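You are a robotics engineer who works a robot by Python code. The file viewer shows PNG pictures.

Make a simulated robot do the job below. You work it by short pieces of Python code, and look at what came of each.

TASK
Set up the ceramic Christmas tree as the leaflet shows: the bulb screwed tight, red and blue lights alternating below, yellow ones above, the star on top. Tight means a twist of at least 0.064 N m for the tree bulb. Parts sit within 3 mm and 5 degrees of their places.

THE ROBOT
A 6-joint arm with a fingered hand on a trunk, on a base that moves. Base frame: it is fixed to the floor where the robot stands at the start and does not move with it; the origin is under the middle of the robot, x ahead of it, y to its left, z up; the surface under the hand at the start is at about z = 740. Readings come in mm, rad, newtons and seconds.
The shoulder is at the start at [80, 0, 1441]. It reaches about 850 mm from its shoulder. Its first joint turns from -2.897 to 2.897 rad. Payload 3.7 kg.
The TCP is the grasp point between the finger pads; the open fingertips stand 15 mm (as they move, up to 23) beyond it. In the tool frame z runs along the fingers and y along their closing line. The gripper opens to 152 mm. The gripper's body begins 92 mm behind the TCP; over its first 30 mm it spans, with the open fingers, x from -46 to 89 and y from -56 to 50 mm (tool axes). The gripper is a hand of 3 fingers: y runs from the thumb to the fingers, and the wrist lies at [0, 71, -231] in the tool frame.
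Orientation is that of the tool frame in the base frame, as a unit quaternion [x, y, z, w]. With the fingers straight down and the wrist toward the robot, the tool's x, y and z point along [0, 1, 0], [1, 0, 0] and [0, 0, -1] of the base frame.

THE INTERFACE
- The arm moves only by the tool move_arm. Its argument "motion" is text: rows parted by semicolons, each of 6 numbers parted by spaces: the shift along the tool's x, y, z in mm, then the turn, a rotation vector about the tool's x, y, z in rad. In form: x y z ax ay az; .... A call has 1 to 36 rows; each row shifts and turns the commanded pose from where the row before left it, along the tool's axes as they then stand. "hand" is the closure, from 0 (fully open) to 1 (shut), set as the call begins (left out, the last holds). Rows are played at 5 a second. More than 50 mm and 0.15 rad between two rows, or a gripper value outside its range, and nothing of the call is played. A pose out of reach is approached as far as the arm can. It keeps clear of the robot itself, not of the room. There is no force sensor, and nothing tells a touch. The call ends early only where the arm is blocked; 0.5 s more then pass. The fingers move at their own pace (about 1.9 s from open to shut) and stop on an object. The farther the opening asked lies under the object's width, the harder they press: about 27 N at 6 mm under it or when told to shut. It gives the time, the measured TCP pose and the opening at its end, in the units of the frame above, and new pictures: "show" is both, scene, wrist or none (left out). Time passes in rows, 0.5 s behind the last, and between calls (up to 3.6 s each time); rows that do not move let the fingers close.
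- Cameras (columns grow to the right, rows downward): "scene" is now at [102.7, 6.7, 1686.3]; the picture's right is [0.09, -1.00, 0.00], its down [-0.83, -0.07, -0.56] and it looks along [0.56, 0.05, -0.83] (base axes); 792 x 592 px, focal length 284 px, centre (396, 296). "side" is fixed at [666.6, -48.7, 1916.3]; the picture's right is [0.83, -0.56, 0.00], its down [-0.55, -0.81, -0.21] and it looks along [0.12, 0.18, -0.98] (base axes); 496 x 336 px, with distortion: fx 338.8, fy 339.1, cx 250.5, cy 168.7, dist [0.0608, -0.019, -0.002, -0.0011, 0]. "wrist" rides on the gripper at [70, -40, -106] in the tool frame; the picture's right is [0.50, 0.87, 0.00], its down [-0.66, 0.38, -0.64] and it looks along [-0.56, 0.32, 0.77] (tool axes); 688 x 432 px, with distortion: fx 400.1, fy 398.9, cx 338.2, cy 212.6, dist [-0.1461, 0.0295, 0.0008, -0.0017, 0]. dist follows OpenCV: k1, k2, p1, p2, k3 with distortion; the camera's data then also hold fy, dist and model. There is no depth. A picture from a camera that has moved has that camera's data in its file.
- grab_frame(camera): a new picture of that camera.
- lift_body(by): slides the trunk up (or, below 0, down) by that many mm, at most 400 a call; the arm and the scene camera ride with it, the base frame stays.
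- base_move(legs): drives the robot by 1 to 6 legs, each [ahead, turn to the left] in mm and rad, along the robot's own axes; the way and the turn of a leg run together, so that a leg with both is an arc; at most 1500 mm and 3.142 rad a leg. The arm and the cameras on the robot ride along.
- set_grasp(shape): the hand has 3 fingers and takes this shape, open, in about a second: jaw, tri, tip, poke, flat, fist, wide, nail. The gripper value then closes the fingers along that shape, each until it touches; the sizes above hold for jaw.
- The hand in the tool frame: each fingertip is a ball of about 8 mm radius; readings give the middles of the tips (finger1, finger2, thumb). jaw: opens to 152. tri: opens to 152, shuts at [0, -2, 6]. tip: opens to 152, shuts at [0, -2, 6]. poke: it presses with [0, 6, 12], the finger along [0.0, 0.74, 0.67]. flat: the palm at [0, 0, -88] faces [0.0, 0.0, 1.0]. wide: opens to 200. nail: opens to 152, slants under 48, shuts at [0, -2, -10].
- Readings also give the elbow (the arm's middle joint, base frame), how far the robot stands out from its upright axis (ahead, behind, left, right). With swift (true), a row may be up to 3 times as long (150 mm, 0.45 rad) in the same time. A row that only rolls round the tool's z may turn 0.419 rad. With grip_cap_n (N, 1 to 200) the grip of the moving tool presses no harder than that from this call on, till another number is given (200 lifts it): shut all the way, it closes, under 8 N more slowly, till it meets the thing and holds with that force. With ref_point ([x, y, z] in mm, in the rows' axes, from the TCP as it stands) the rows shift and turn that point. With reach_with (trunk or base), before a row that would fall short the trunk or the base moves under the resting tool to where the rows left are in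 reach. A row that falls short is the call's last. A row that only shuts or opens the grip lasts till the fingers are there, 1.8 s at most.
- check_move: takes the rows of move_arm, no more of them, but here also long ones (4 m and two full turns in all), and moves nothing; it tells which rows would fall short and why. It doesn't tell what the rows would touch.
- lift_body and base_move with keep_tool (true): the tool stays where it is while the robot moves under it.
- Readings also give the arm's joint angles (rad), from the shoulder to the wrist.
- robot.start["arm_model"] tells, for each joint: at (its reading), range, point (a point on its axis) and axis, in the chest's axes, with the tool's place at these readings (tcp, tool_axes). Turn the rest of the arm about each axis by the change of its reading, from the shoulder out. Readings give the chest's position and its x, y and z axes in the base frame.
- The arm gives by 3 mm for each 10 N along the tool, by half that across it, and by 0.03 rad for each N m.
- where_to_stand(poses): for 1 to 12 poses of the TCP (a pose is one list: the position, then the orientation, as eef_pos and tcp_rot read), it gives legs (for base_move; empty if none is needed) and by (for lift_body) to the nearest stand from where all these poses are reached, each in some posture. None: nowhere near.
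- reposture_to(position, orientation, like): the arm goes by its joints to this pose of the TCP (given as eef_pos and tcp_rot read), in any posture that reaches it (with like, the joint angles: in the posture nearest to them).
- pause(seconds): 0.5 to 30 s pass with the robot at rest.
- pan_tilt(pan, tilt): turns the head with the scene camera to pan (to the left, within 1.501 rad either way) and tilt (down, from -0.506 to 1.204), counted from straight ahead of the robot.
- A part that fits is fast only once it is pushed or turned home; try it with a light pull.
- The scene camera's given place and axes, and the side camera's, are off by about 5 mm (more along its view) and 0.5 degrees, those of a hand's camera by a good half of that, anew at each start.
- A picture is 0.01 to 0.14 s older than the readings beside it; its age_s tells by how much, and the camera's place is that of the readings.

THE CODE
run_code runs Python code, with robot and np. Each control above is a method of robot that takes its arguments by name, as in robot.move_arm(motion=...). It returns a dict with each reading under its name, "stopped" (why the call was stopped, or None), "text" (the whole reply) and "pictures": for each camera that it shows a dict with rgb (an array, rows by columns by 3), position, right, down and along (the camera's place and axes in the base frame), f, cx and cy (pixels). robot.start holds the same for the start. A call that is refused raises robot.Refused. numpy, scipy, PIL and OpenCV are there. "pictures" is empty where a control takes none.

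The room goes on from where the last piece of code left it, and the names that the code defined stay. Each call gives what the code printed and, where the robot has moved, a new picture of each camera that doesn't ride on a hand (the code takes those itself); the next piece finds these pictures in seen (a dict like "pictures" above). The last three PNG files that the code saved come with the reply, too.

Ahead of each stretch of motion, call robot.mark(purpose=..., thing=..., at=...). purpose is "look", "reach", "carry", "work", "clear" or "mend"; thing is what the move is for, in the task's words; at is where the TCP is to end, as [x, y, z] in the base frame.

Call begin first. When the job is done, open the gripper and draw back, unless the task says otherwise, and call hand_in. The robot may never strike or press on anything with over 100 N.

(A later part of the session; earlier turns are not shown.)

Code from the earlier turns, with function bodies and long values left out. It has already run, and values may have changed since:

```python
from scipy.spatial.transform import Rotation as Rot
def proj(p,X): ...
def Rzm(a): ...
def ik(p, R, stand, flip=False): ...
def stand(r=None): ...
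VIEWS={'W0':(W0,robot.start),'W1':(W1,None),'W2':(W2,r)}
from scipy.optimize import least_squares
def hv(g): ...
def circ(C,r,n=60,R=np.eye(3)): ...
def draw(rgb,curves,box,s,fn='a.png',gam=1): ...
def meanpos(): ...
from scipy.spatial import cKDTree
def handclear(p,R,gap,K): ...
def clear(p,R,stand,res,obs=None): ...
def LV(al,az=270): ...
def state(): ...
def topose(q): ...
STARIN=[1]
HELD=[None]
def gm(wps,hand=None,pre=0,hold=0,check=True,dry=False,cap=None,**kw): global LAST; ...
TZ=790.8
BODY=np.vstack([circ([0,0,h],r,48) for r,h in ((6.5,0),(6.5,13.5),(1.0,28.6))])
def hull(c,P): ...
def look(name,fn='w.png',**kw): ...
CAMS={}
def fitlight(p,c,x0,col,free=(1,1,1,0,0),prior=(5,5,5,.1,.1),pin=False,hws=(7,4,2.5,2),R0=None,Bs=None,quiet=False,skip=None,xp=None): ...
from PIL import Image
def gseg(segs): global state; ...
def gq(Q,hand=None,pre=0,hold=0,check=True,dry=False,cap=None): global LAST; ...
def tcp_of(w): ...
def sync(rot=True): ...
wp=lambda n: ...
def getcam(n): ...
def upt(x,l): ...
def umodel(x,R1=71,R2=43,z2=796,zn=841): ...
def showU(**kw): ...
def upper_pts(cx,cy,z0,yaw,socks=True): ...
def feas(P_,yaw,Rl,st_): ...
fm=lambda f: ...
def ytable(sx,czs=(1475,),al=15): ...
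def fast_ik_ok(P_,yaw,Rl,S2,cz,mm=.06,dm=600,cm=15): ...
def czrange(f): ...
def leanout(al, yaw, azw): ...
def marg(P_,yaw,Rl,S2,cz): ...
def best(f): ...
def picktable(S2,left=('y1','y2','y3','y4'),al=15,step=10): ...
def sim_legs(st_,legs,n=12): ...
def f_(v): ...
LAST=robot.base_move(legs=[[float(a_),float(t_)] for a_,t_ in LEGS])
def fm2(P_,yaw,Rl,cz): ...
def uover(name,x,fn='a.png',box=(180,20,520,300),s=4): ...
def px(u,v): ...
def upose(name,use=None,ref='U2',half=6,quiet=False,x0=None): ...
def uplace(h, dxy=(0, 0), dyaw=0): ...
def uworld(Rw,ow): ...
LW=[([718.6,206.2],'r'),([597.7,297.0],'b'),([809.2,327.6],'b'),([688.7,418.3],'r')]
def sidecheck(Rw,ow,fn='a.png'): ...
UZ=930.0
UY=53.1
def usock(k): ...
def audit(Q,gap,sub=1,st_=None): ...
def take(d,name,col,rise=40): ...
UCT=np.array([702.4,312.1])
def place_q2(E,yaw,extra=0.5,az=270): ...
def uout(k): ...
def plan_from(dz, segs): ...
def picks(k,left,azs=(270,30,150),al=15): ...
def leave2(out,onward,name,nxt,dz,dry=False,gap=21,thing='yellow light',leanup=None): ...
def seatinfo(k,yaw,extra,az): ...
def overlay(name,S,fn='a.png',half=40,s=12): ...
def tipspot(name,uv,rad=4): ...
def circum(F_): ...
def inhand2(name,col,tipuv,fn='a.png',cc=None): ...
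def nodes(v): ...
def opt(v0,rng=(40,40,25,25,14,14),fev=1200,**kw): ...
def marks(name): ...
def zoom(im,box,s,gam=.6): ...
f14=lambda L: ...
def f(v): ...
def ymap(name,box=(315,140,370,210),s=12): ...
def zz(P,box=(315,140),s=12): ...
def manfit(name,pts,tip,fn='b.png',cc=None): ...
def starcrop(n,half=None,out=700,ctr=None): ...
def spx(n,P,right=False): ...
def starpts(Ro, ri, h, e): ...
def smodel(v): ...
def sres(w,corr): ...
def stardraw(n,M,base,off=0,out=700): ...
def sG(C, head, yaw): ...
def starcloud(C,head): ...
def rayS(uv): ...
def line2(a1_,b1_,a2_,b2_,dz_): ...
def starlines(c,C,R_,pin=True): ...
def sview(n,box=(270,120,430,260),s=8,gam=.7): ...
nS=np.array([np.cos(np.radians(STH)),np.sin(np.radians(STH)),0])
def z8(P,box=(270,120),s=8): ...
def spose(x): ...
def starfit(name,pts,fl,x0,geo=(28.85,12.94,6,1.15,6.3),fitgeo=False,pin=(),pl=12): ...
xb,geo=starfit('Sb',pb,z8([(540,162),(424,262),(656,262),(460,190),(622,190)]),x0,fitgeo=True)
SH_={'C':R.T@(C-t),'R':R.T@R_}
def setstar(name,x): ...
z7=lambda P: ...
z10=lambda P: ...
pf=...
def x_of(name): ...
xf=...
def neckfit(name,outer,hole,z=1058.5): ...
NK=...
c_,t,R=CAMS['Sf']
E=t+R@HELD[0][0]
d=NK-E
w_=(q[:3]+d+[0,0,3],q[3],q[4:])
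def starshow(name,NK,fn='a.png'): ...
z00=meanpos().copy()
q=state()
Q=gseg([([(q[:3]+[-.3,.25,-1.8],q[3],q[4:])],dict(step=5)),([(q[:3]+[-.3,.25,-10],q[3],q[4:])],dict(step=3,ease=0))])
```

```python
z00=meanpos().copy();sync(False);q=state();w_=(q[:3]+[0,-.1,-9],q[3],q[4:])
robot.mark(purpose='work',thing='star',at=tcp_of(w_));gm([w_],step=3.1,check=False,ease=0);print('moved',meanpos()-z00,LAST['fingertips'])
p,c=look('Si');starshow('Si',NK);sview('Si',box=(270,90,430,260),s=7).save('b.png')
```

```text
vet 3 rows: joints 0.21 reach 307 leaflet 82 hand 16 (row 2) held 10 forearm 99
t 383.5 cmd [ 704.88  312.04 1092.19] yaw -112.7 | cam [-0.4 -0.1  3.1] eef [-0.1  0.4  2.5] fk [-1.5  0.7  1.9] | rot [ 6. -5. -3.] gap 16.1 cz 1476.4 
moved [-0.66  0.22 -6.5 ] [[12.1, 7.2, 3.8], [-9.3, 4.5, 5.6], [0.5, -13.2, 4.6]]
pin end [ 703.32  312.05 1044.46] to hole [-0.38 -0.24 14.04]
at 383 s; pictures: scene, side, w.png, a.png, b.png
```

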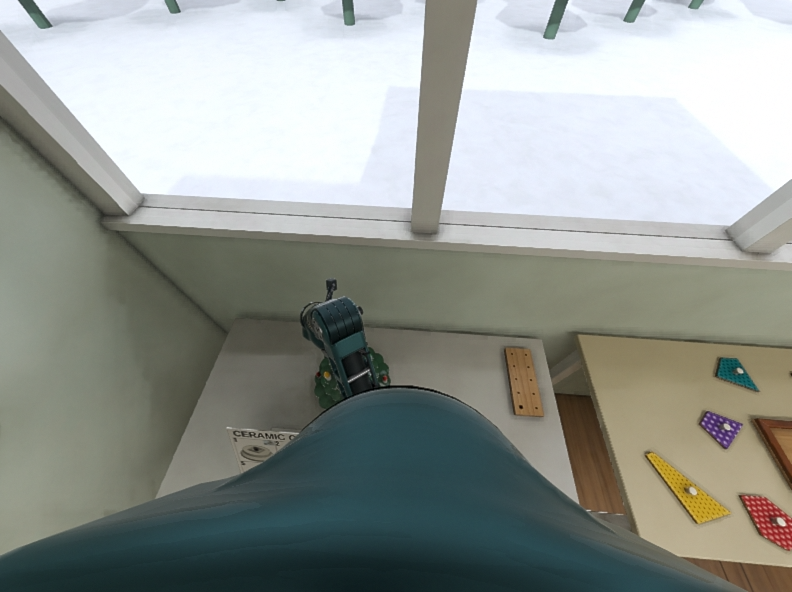

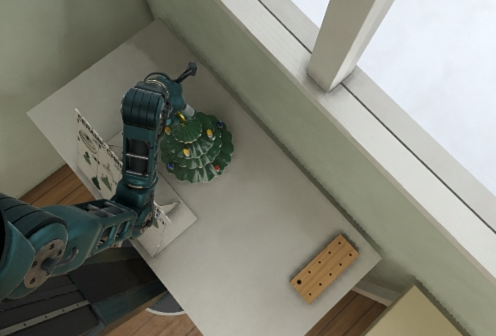

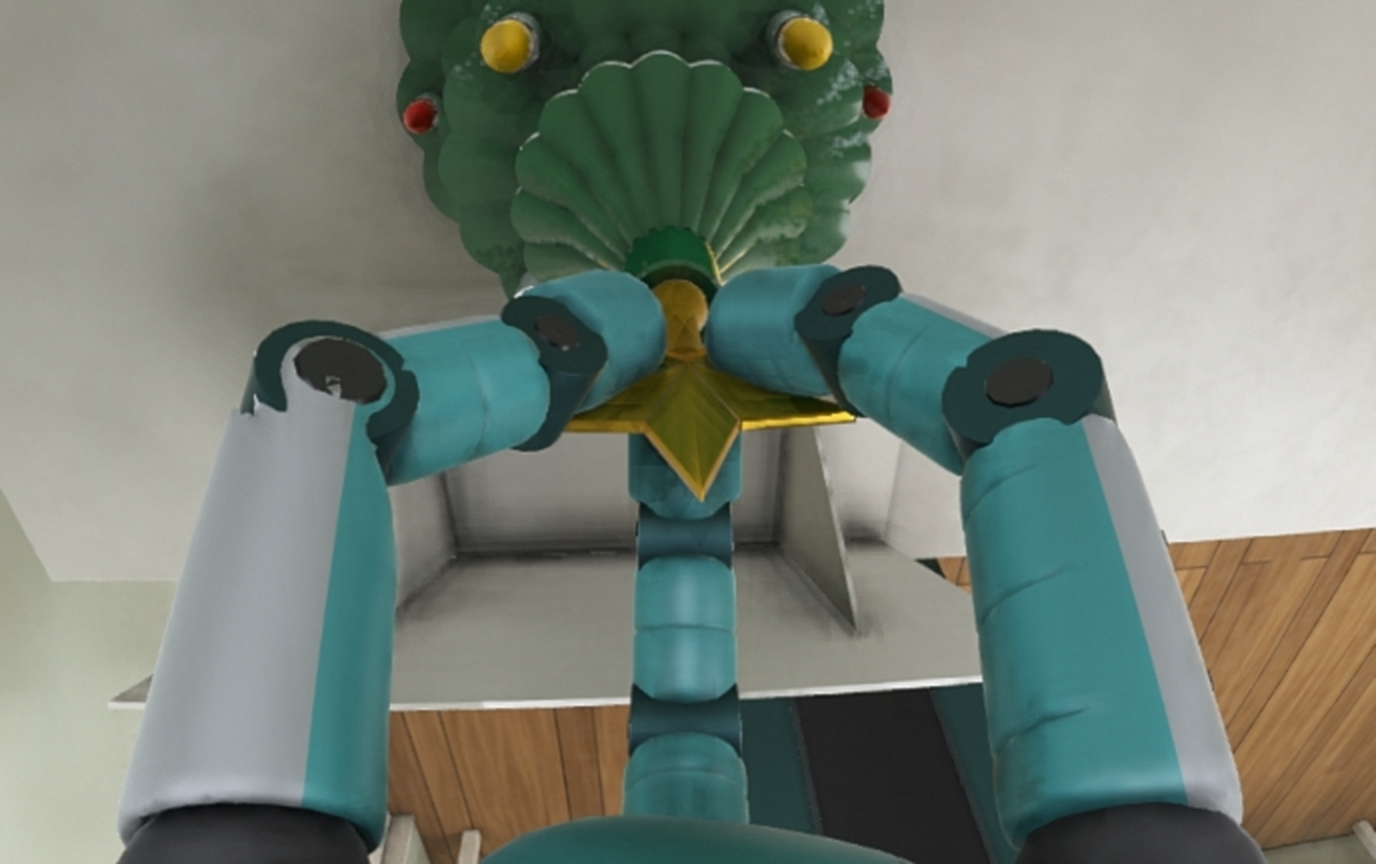

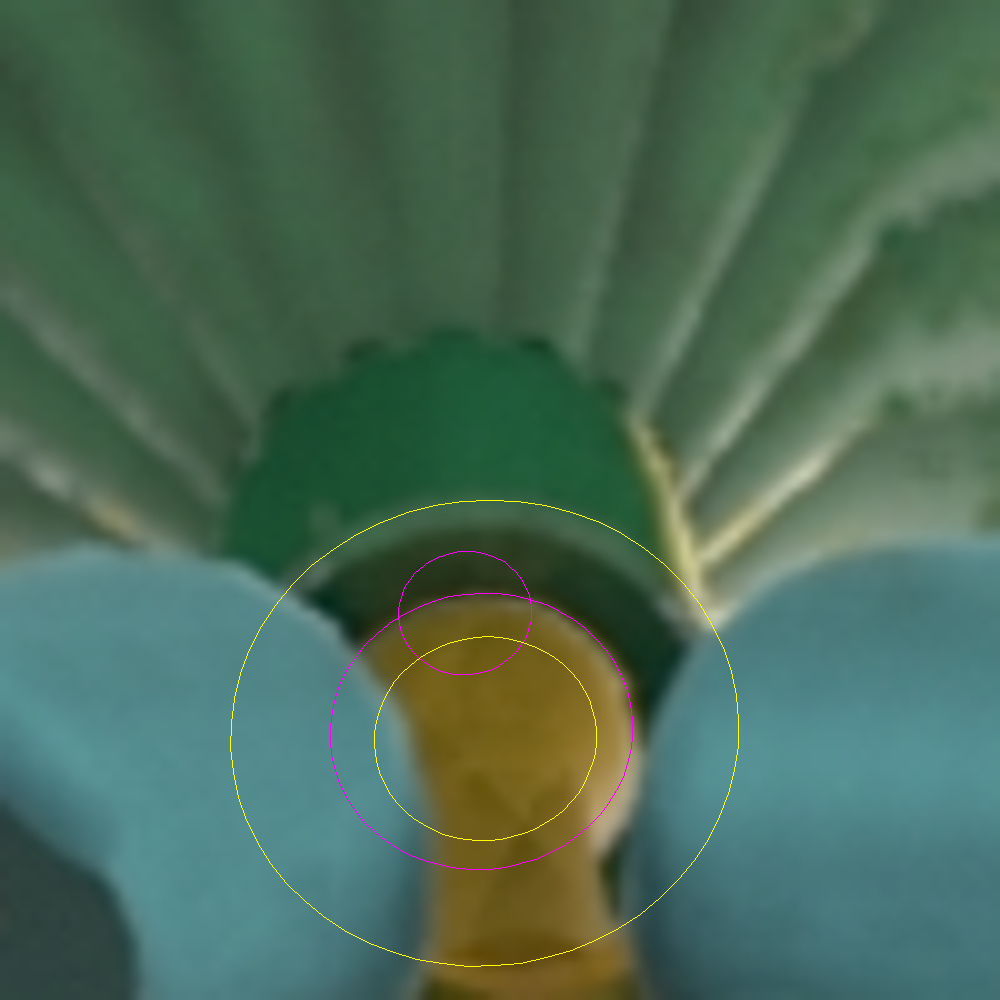

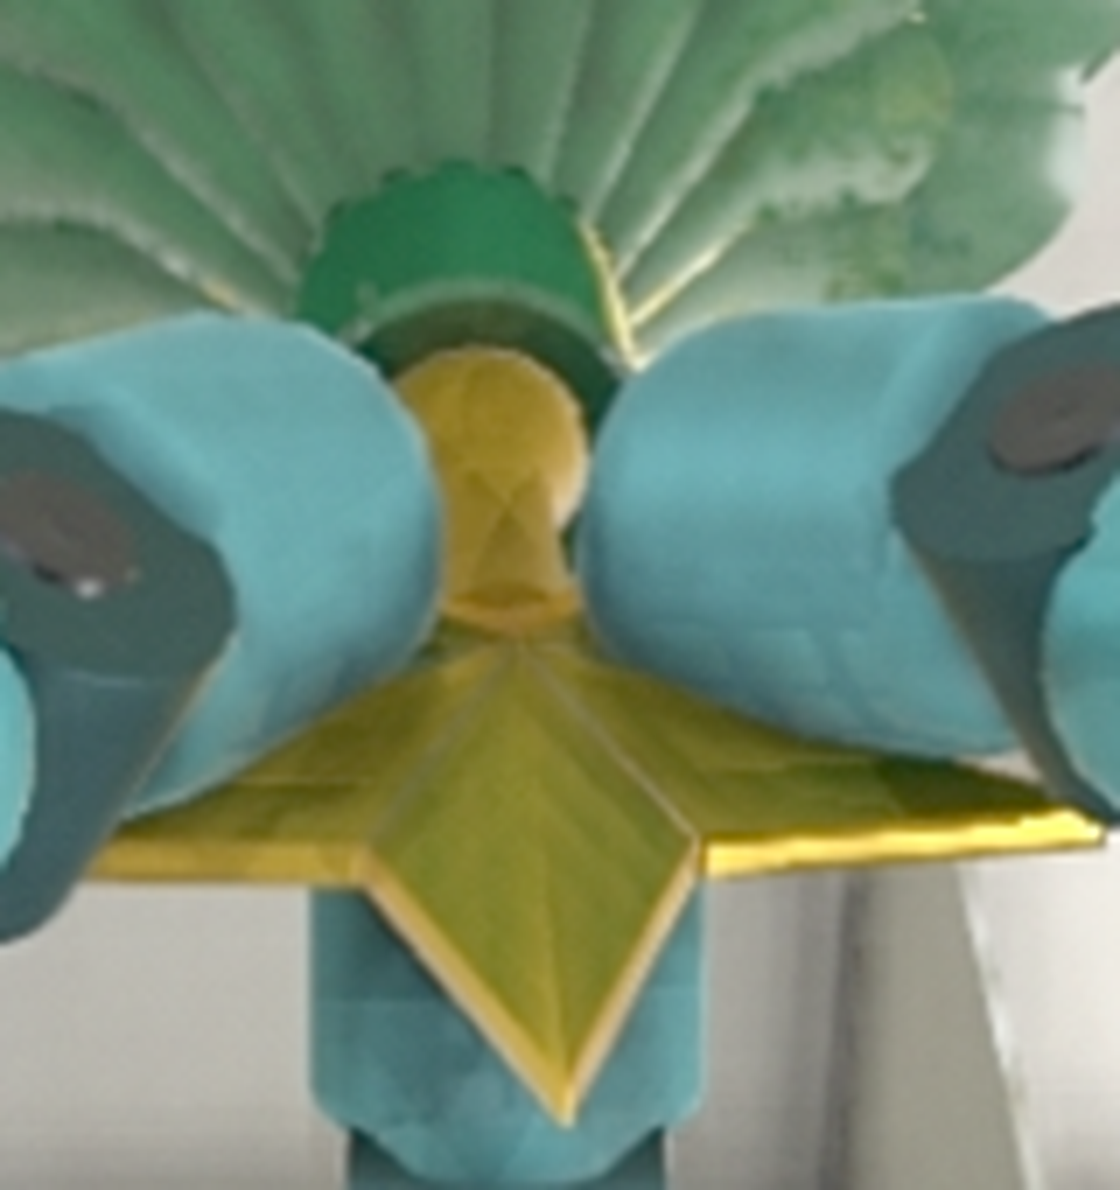

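```python
c_,t,R=CAMS['Si'];STF=t+R@SH_['C'];print('star centre',STF);HELD[0]=None
STARP=starcloud(np.r_[NK[:2],1094.5],7.);STARIN[0]=1;KS=cKDTree(STARP)
sync(False);q=state();print(q)
for dxy in ((0,0),(-10,0),(0,20),(0,60),(0,120),(-60,0),(-80,-60),(-80,-160),(0,-120),(60,60),(100,0)):
    o=[]
    for z_ in (1115,1145):
        bb=[]
        for yaw in (-105,-113,-122,-130):
            for al,az in ((8,175),(12,175),(16,185),(20,190),(24,195)):
                pr=topose(np.r_[q[:2]+dxy,z_,yaw,LV(al,az)]);r1=ik(*pr,stand())
                if r1 is not None: bb.append((round(r1[3],2),yaw,al,round(clear(*pr,stand(),r1))))
        o.append(sorted(bb)[::-1][:2])
    print(dxy,[[(float(a),b,c__,d__) for a,b,c__,d__ in x_] for x_ in o])
for gap in (30,45,60,80):
    print(gap,[round(handclear(*topose(q+[0,0,h,0,0,0,0]),gap,KS),1) for h in (0,10,20,30,40,50,60)],[round(handclear(*topose(q+np.r_[np.cross([0,0,1],nS)*s_,0,0,0,0]+[0,0,25,0,0,0,0]),gap,KS),1) for s_ in (-60,-40,-20,20,40,60)])
```

```text
star centre [ 702.87  311.9  1094.46]
[ 705.02  312.1  1088.75 -112.73    0.01    0.14    0.  ]
(0, 0) [[(0.17, -122, 20, 86), (0.16, -113, 24, 86)], [(0.05, -130, 12, 90), (0.04, -122, 20, 90)]]
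(-10, 0) [[(0.16, -122, 20, 86), (0.15, -113, 24, 86)], [(0.04, -130, 12, 89), (0.03, -122, 12, 88)]]
(0, 20) [[(0.19, -122, 12, 85), (0.18, -113, 24, 87)], [(0.07, -130, 12, 93), (0.06, -122, 12, 92)]]
(0, 60) [[(0.22, -113, 12, 89), (0.21, -105, 24, 91)], [(0.11, -122, 12, 99), (0.1, -113, 20, 99)]]
(0, 120) [[(0.28, -105, 24, 103), (0.28, -105, 20, 102)], [(0.18, -105, 12, 111), (0.18, -113, 20, 114)]]
(-60, 0) [[(0.09, -122, 24, 91), (0.08, -130, 20, 90)], [(-0.04, -105, 24, 89), (-0.04, -113, 24, 90)]]
(-80, -60) [[(-0.06, -130, 24, 98), (-0.1, -122, 24, 102)], [(-0.12, -130, 24, 91), (-0.16, -122, 24, 92)]]
(-80, -160) [[(-0.2, -105, 8, 107), (-0.22, -113, 8, 113)], [(-0.29, -113, 8, 88), (-0.31, -105, 12, 92)]]
(0, -120) [[(0.0, -122, 8, 82), (-0.01, -130, 24, 89)], [(-0.07, -130, 24, 82), (-0.09, -122, 12, 81)]]
(60, 60) [[(0.28, -113, 24, 102), (0.28, -113, 20, 101)], [(0.19, -122, 12, 116), (0.18, -113, 24, 113)]]
(100, 0) [[(0.29, -130, 20, 106), (0.28, -122, 24, 104)], [(0.19, -130, 20, 120), (0.19, -130, 12, 119)]]
30 [np.float64(2.7), np.float64(0.6), np.float64(3.0), np.float64(7.8), np.float64(9.5), np.float64(12.9), np.float64(19.4)] [np.float64(10.3), np.float64(5.7), np.float64(0.5), np.float64(0.7), np.float64(7.1), np.float64(11.5)]
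45 [np.float64(7.6), np.float64(5.4), np.float64(6.7), np.float64(12.0), np.float64(16.6), np.float64(19.1), np.float64(24.2)] [np.float64(10.1), np.float64(8.2), np.float64(5.5), np.float64(5.7), np.float64(8.7), np.float64(11.6)]
60 [np.float64(12.2), np.float64(10.2), np.float64(11.0), np.float64(15.6), np.float64(22.6), np.float64(25.7), np.float64(29.8)] [np.float64(12.4), np.float64(9.2), np.float64(11.3), np.float64(11.7), np.float64(9.6), np.float64(14.1)]
80 [np.float64(19.4), np.float64(18.1), np.float64(18.8), np.float64(22.3), np.float64(28.2), np.float64(35.1), np.float64(38.1)] [np.float64(16.7), np.float64(12.9), np.float64(16.6), np.float64(18.8), np.float64(13.4), np.float64(18.5)]
at 383 s; pictures: none, as the robot has not moved
```

```python
uL=np.cross([0,0,1],nS)
segs=[([(q[:3]+[0,0,10],q[3],q[4:])],dict(step=10)),([(q[:3]+uL*3+[0,0,32],q[3]-1,q[4:])],dict(step=22)),([(q[:3]+uL*50+[8,0,52],-113,LV(11,175)),(np.array([712,492,1165.]),-108,LV(14,178))],dict(step=40,blend=25))]
Q=gseg(segs);audit(Q,70)
assert gq(Q,hand=hv(70),dry=True)
robot.mark(purpose='clear',thing='star',at=tcp_of(Q[-1]))
gq(Q[:2],hand=hv(70),pre=2);p,c=look('Sj',fn='b.png');sview('Sj',box=(270,90,430,260),s=7).save('a.png')
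gq(Q[2:],hand=0);p,c=look('Sk')
```

```text
[ 705.  312. 1099. -113.] lean 8 j 0.18 j7 2.7 d 301 leaf 83 hand 13.9 
[ 705.  314. 1110. -113.] lean 8 j 0.14 j7 2.7 d 296 leaf 83 hand 15.7 
[ 705.  315. 1121. -114.] lean 8 j 0.10 j7 2.7 d 292 leaf 85 hand 21.2 
[ 705.  332. 1128. -113.] lean 9 j 0.10 j7 2.7 d 296 leaf 88 hand 21.5 
[ 707.  366. 1141. -113.] lean 11 j 0.10 j7 2.8 d 310 leaf 97 hand 31.8 
[ 708.  402. 1148. -111.] lean 12 j 0.13 j7 2.8 d 332 leaf 107 hand 58.4 
[ 710.  438. 1155. -110.] lean 13 j 0.16 j7 2.8 d 357 leaf 119 hand 85.5 
[ 711.  474. 1162. -109.] lean 14 j 0.21 j7 2.8 d 383 leaf 133 hand 117.9 
[ 712.  492. 1165. -108.] lean 14 j 0.22 j7 2.8 d 397 leaf 140 hand 135.0 
vet 9 rows: joints 0.10 reach 397 leaflet 83 hand 14 (row 0) held 99 forearm 99
vet 2 rows: joints 0.14 reach 301 leaflet 83 hand 14 (row 0) held 99 forearm 99
t 385.9 cmd [ 704.03  313.86 1115.69] yaw -113.2 | cam [ 2.3  1.2 -0.3] eef [ 2.6  0.3 -1.7] fk [ 1.2  1.  -1.2] | rot [ 5. -7. -4.] gap 68.9 cz 1476.8 
vet 7 rows: joints 0.10 reach 397 leaflet 85 hand 51 (row 2) held 99 forearm 99
t 387.9 cmd [ 710.6   492.4  1170.82] yaw -108.0 | cam [ 1.3 -1.1 -0.4] eef [ 1.9 -2.6 -0.6] fk [2.1 0.4 0.1] | rot [ 6. -3. -4.] gap 150.7 cz 1477.5
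at 388 s; pictures: scene, side, b.png, a.png, w.png
```

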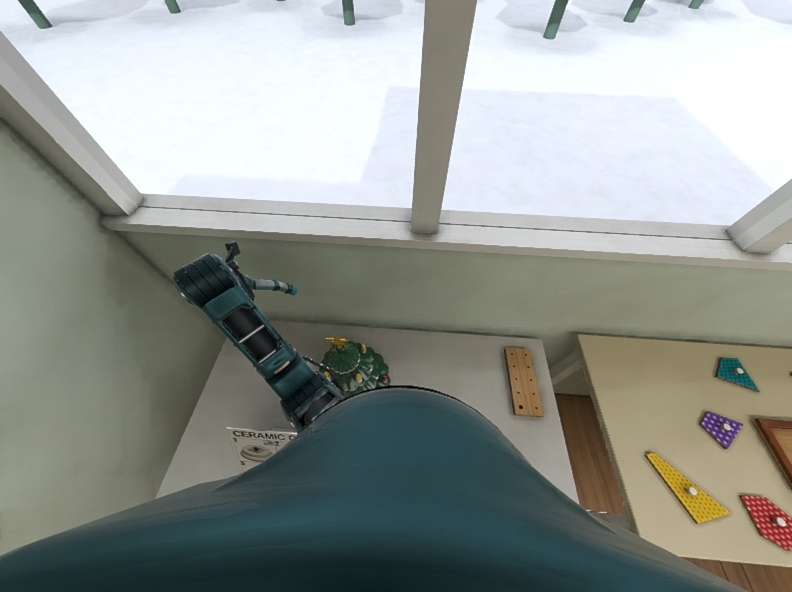

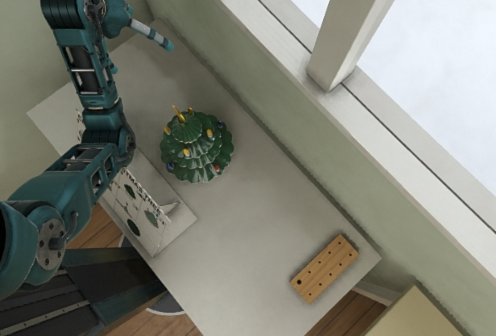

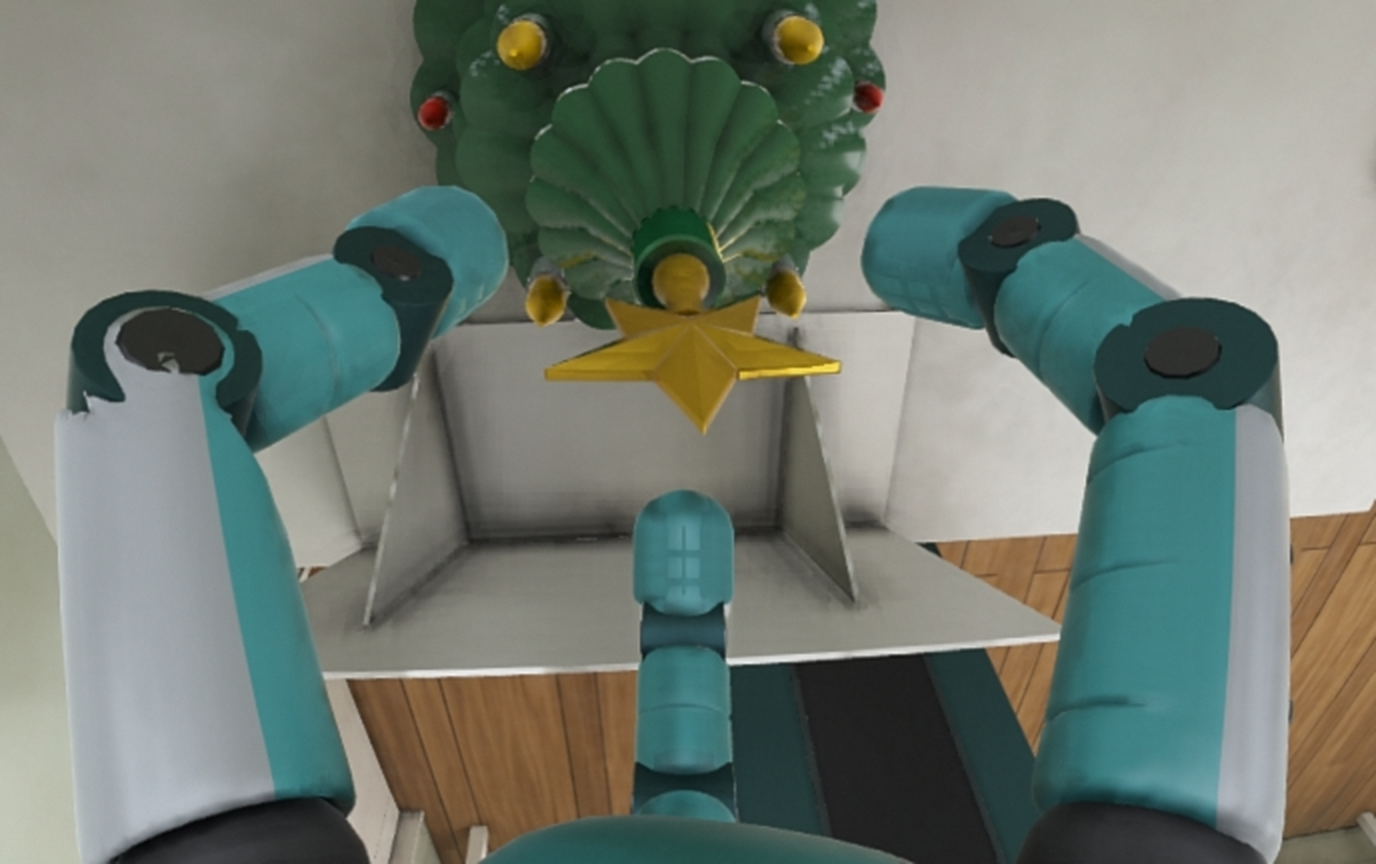

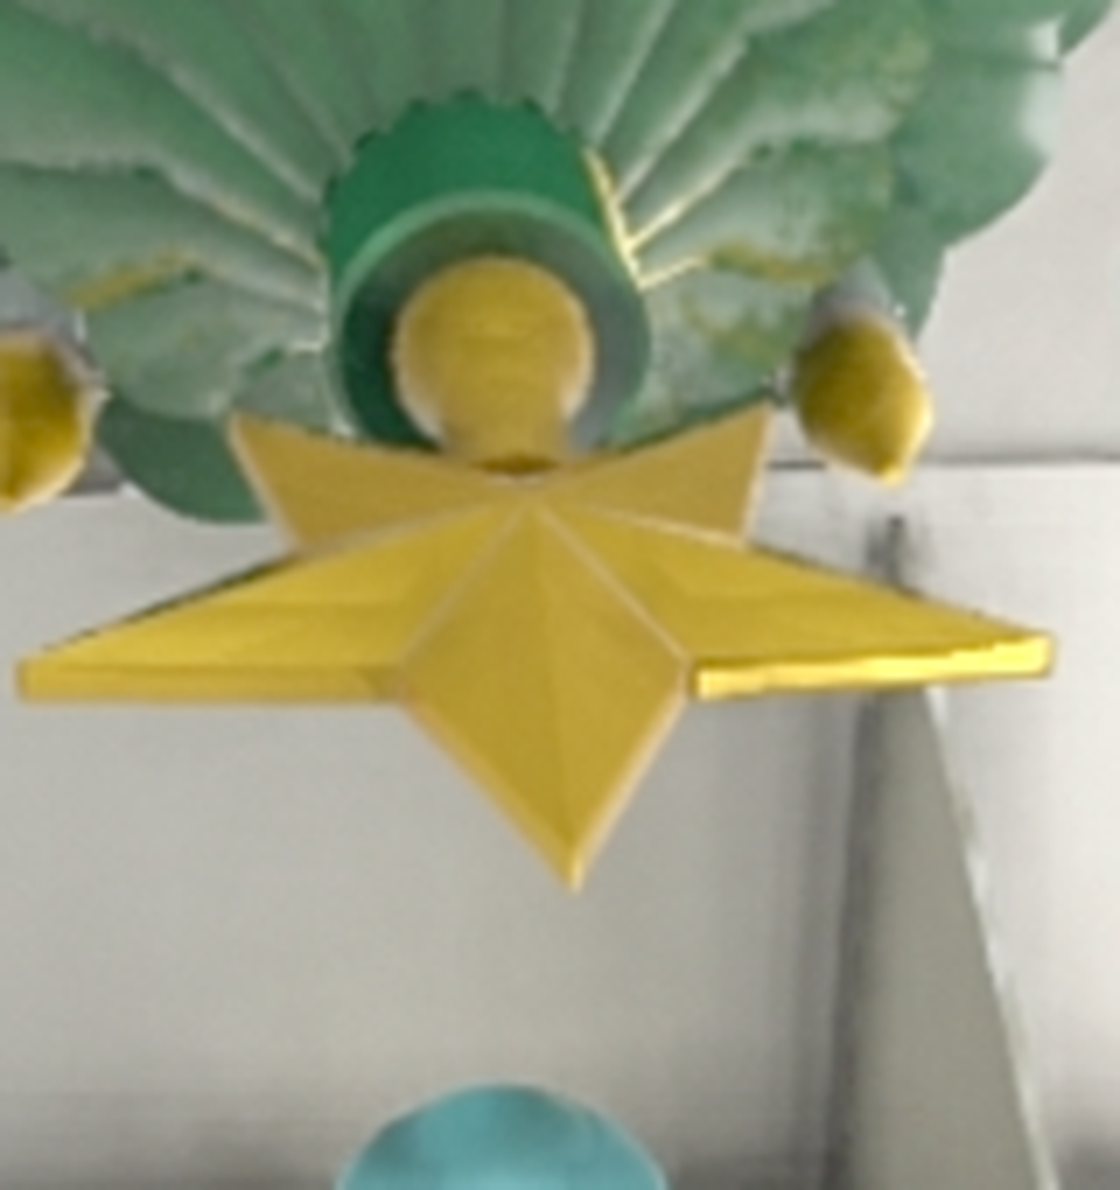

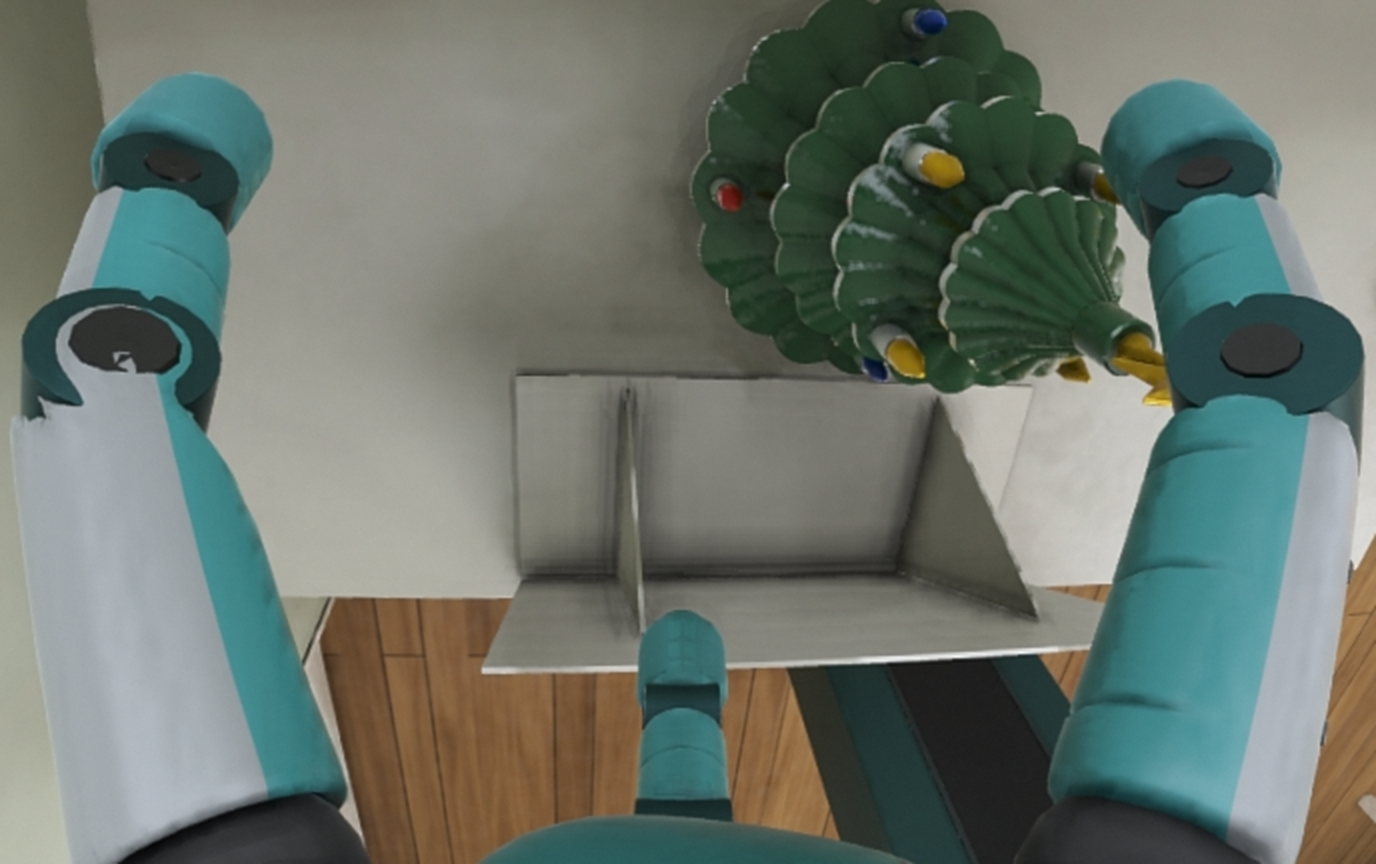

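```python
pj={k:z7(v) for k,v in dict(f1=(400,665),f9=(692,662),n1=(400,700),n9=(695,698),f0=(574,855),n0=(574,890),af=(530,492),f8=(1052,636),n8=(1052,673),f2=(20,663),n2=(20,700),f4=(230,412),f6=(772,402)).items()}
xj,_=starfit('Sj',pj,z7([(492,255),(390,355),(594,355),(420,285),(565,285)]),np.r_[NK[:2],1094.5,0,0,np.radians(7)],geo)
nk=neckfit('Sj',z7([(492,190),(335,350),(650,350),(378,240),(605,238)]),[])
p=VIEWS['Sk'][0];c=CAMS['Sk'][0];ex=[]
UP=[[739,360.6],[654.5,348.7],[666,263.3],[751,275]]
for xy,z_ in [(xy,833) for xy,_ in LW]+[(xy,958) for xy in UP]:
    H=hull(c,BODY+[xy[0],xy[1],z_]);ex.append((np.vstack([H,H[:1]]),(255,0,255)))
ex+=[(proj(c,C_),(255,255,0)) for k,C_ in enumerate(uworld(Rzm(np.radians(UY)),np.r_[UCT,UZ])) if k==0]
ex+=starlines(c,np.r_[NK[:2],1094.5],Rzm(np.radians(7)),False)
draw(p['rgb'],ex,(335,0,605,215),5,None,.75).save('a.png')
for n in ('Sj','Sk'):
    for xy in UP:
        try: r_=fitlight(VIEWS[n][0],CAMS[n][0],[*xy,958,0,0],'y',free=(1,1,0,1,1),prior=(1,1,.5,.15,.15))
        except Exception as e: print(n,xy,'hidden')
sidecheck(Rzm(np.radians(UY)),np.r_[UCT,UZ],'b.png');print(LW)
```

```text
Sj C [ 703.78  312.13 1095.22] tilt [ 0.09 -0.18] head 6.4 geo [28.84 13.11  6.04  1.04  6.42] res [-1.   1.4  0.2 -0.1 -0.8  1.4 -1.4 -0.6  0.6 -1.   0.2 -0.2  0.6 -0.1  1.1  0.9 -0.4 -0.2 -0.6  0.3  0.6 -0.5  0.4  0.2  0.2 -0.1  0.3 -2.3 -3.7  0.  -0.1]
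neck [703.8  312.05  10.54   4.6 ] [-0.3  0.1 -0.2  0.   0.4 -0.1  0. ]
light [741.6  361.67 958.  ] tilt [ 4.09 -3.32] n 50 mean res -0.07 med 0.23
light [652.5  349.96 958.  ] tilt [ 1.11 11.59] n 54 mean res 0.16 med 0.50
light [663.59 262.77 958.  ] tilt [-8.09 12.35] n 52 mean res 0.18 med 0.32
light [752.57 273.37 958.  ] tilt [-3.56 -3.98] n 50 mean res 0.01 med 0.19
light [741.56 360.01 958.  ] tilt [-1.21 -0.85] n 52 mean res -0.22 med 0.32
light [654.6  349.62 958.  ] tilt [ 2.18 -0.06] n 47 mean res -0.17 med 0.29
light [665.76 263.89 958.  ] tilt [-1.71  1.14] n 27 mean res 0.17 med 0.23
light [752.08 273.94 958.  ] tilt [4.48 6.77] n 18 mean res 0.02 med 0.14
[([718.6, 206.2], 'r'), ([597.7, 297.0], 'b'), ([809.2, 327.6], 'b'), ([688.7, 418.3], 'r')]
at 388 s; pictures: a.png, b.png
```

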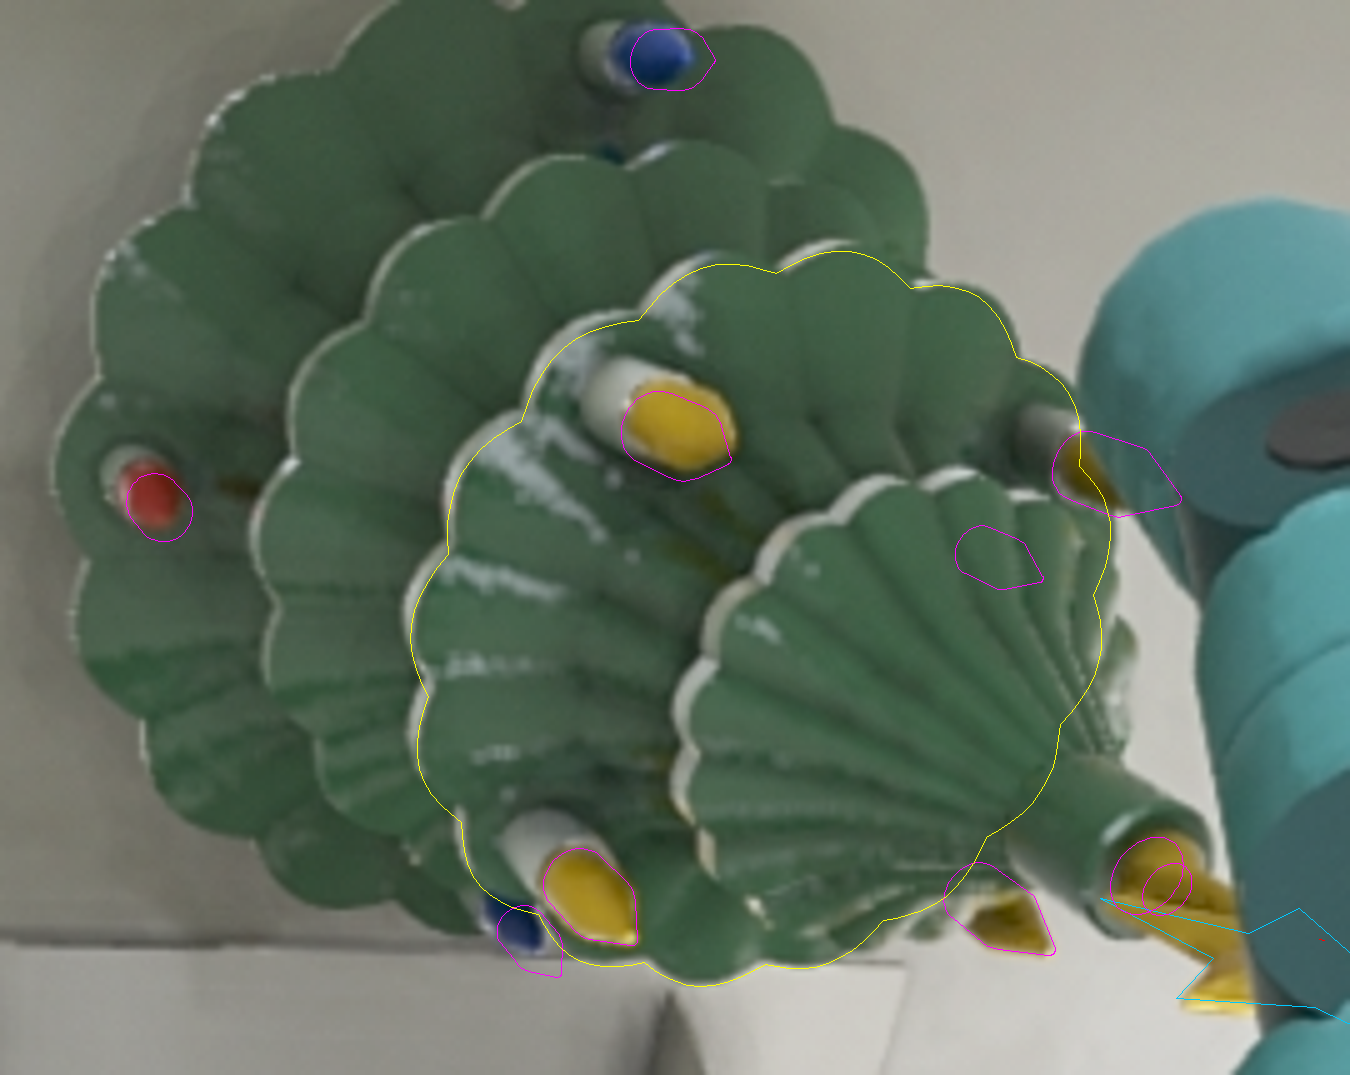

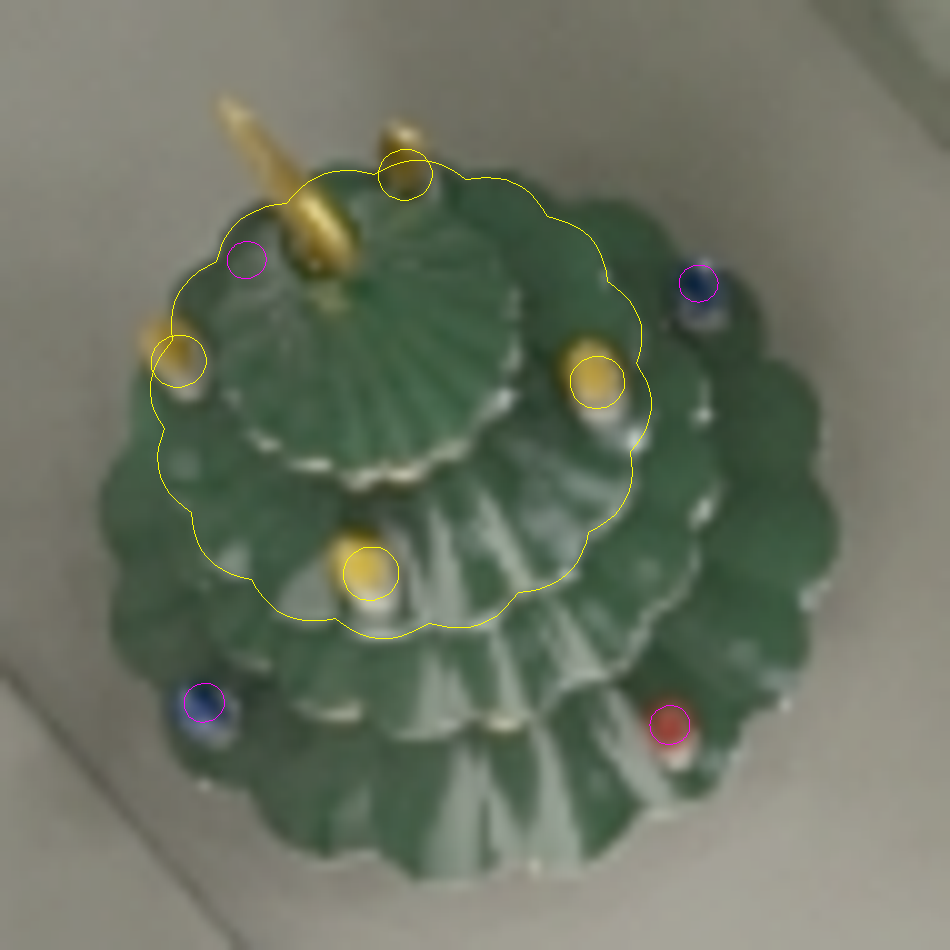

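```python
def closeup(n,xy,z_,half=30,s=10):
    p=VIEWS[n][0];c=CAMS[n][0];uv=proj(c,np.array([[*xy,z_+10]]))[0].astype(int);H=hull(c,BODY+[xy[0],xy[1],z_])
    ex=[(np.vstack([H,H[:1]]),(255,0,255)),(proj(c,circ([*xy,z_],8)),(0,255,255)),(proj(c,circ([*xy,z_+28.5],.6)),(255,0,0))]
    im=Image.fromarray(np.pad(p['rgb'],((60,60),(60,60),(0,0))))
    return np.array(draw(np.array(im),[(e+60,k) for e,k in ex],(uv[0]-half+60,uv[1]-half+60,uv[0]+half+60,uv[1]+half+60),s,None,.75).resize((450,450)))
T=[]
for n,xy in (('Y3k',UP[1]),('Y3k',UP[0]),('Y4i',UP[2]),('Sj',UP[1]),('Sj',UP[2]),('Sj',UP[3])):
    r_=fitlight(VIEWS[n][0],CAMS[n][0],[*xy,958,0,0],'y',free=(1,1,0,0,0));T.append(closeup(n,r_[0][:2],958,half=32 if n!='Sj' else 20))
Image.fromarray(np.vstack([np.hstack(T[:3]),np.hstack(T[3:])])).save('a.png')
T=[]
for n,k in (('Sk',3),('Sk',2),('Sk',1),('Sj',3),('Sj',0),('Y4e',1)):
    T.append(closeup(n,LW[k][0],TZ+28,half=18))
Image.fromarray(np.vstack([np.hstack(T[:3]),np.hstack(T[3:])])).save('b.png')
```

```text
light [654.76 348.84 958.  ] tilt [0. 0.] n 77 mean res -0.09 med 0.39
light [740.36 360.65 958.  ] tilt [0. 0.] n 110 mean res 0.33 med 0.30
light [664.22 262.42 958.  ] tilt [0. 0.] n 43 mean res -0.11 med 0.50
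light [653.79 349.7  958.  ] tilt [0. 0.] n 58 mean res 0.85 med 1.02
light [665.36 263.99 958.  ] tilt [0. 0.] n 60 mean res 1.21 med 1.30
light [752.07 273.65 958.  ] tilt [0. 0.] n 49 mean res -0.04 med 0.47
at 388 s; pictures: a.png, b.png
```

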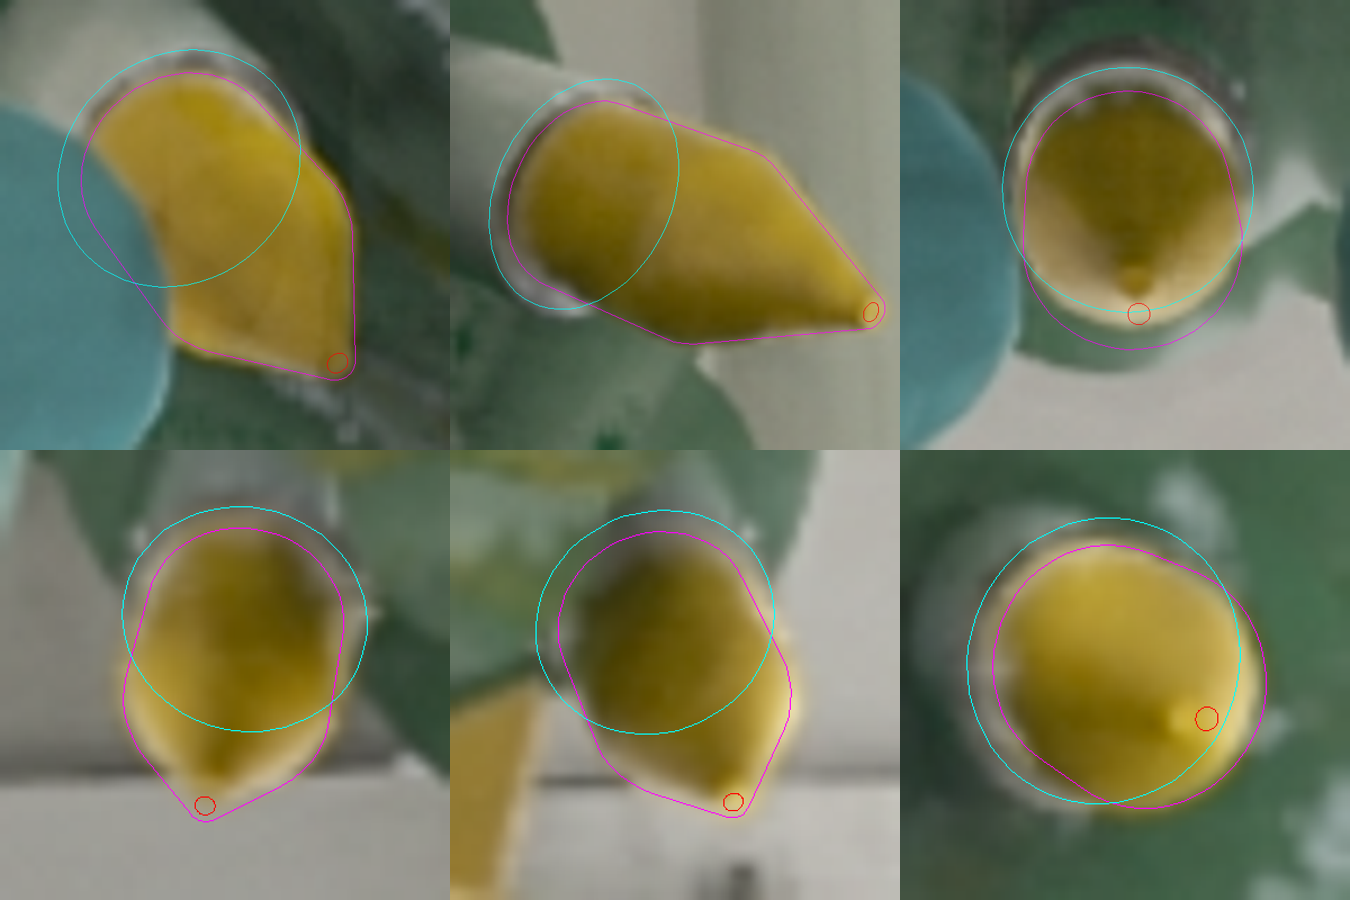

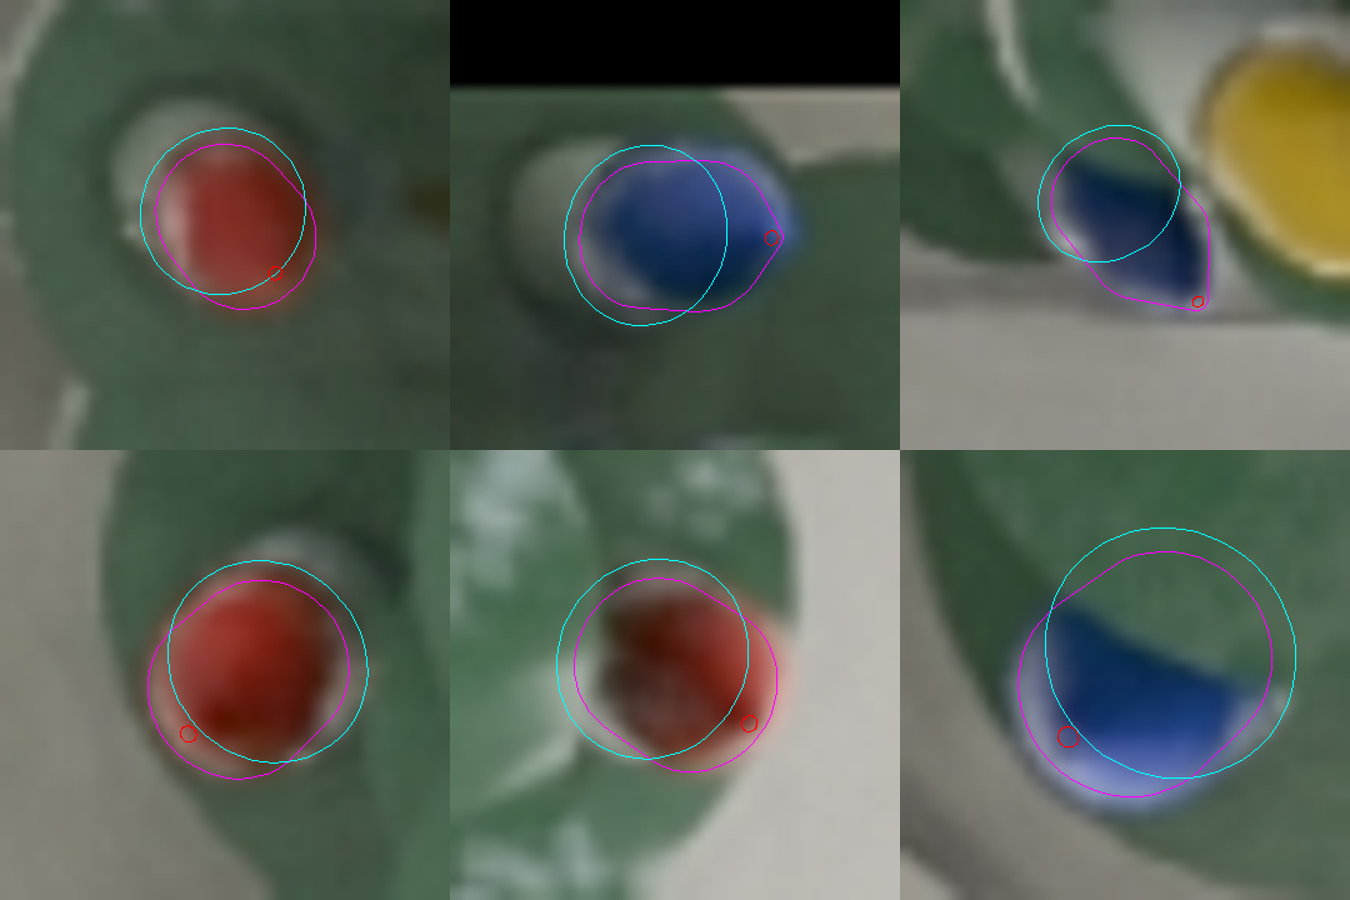

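Request:
hand_in()

```text
Handed in.
```

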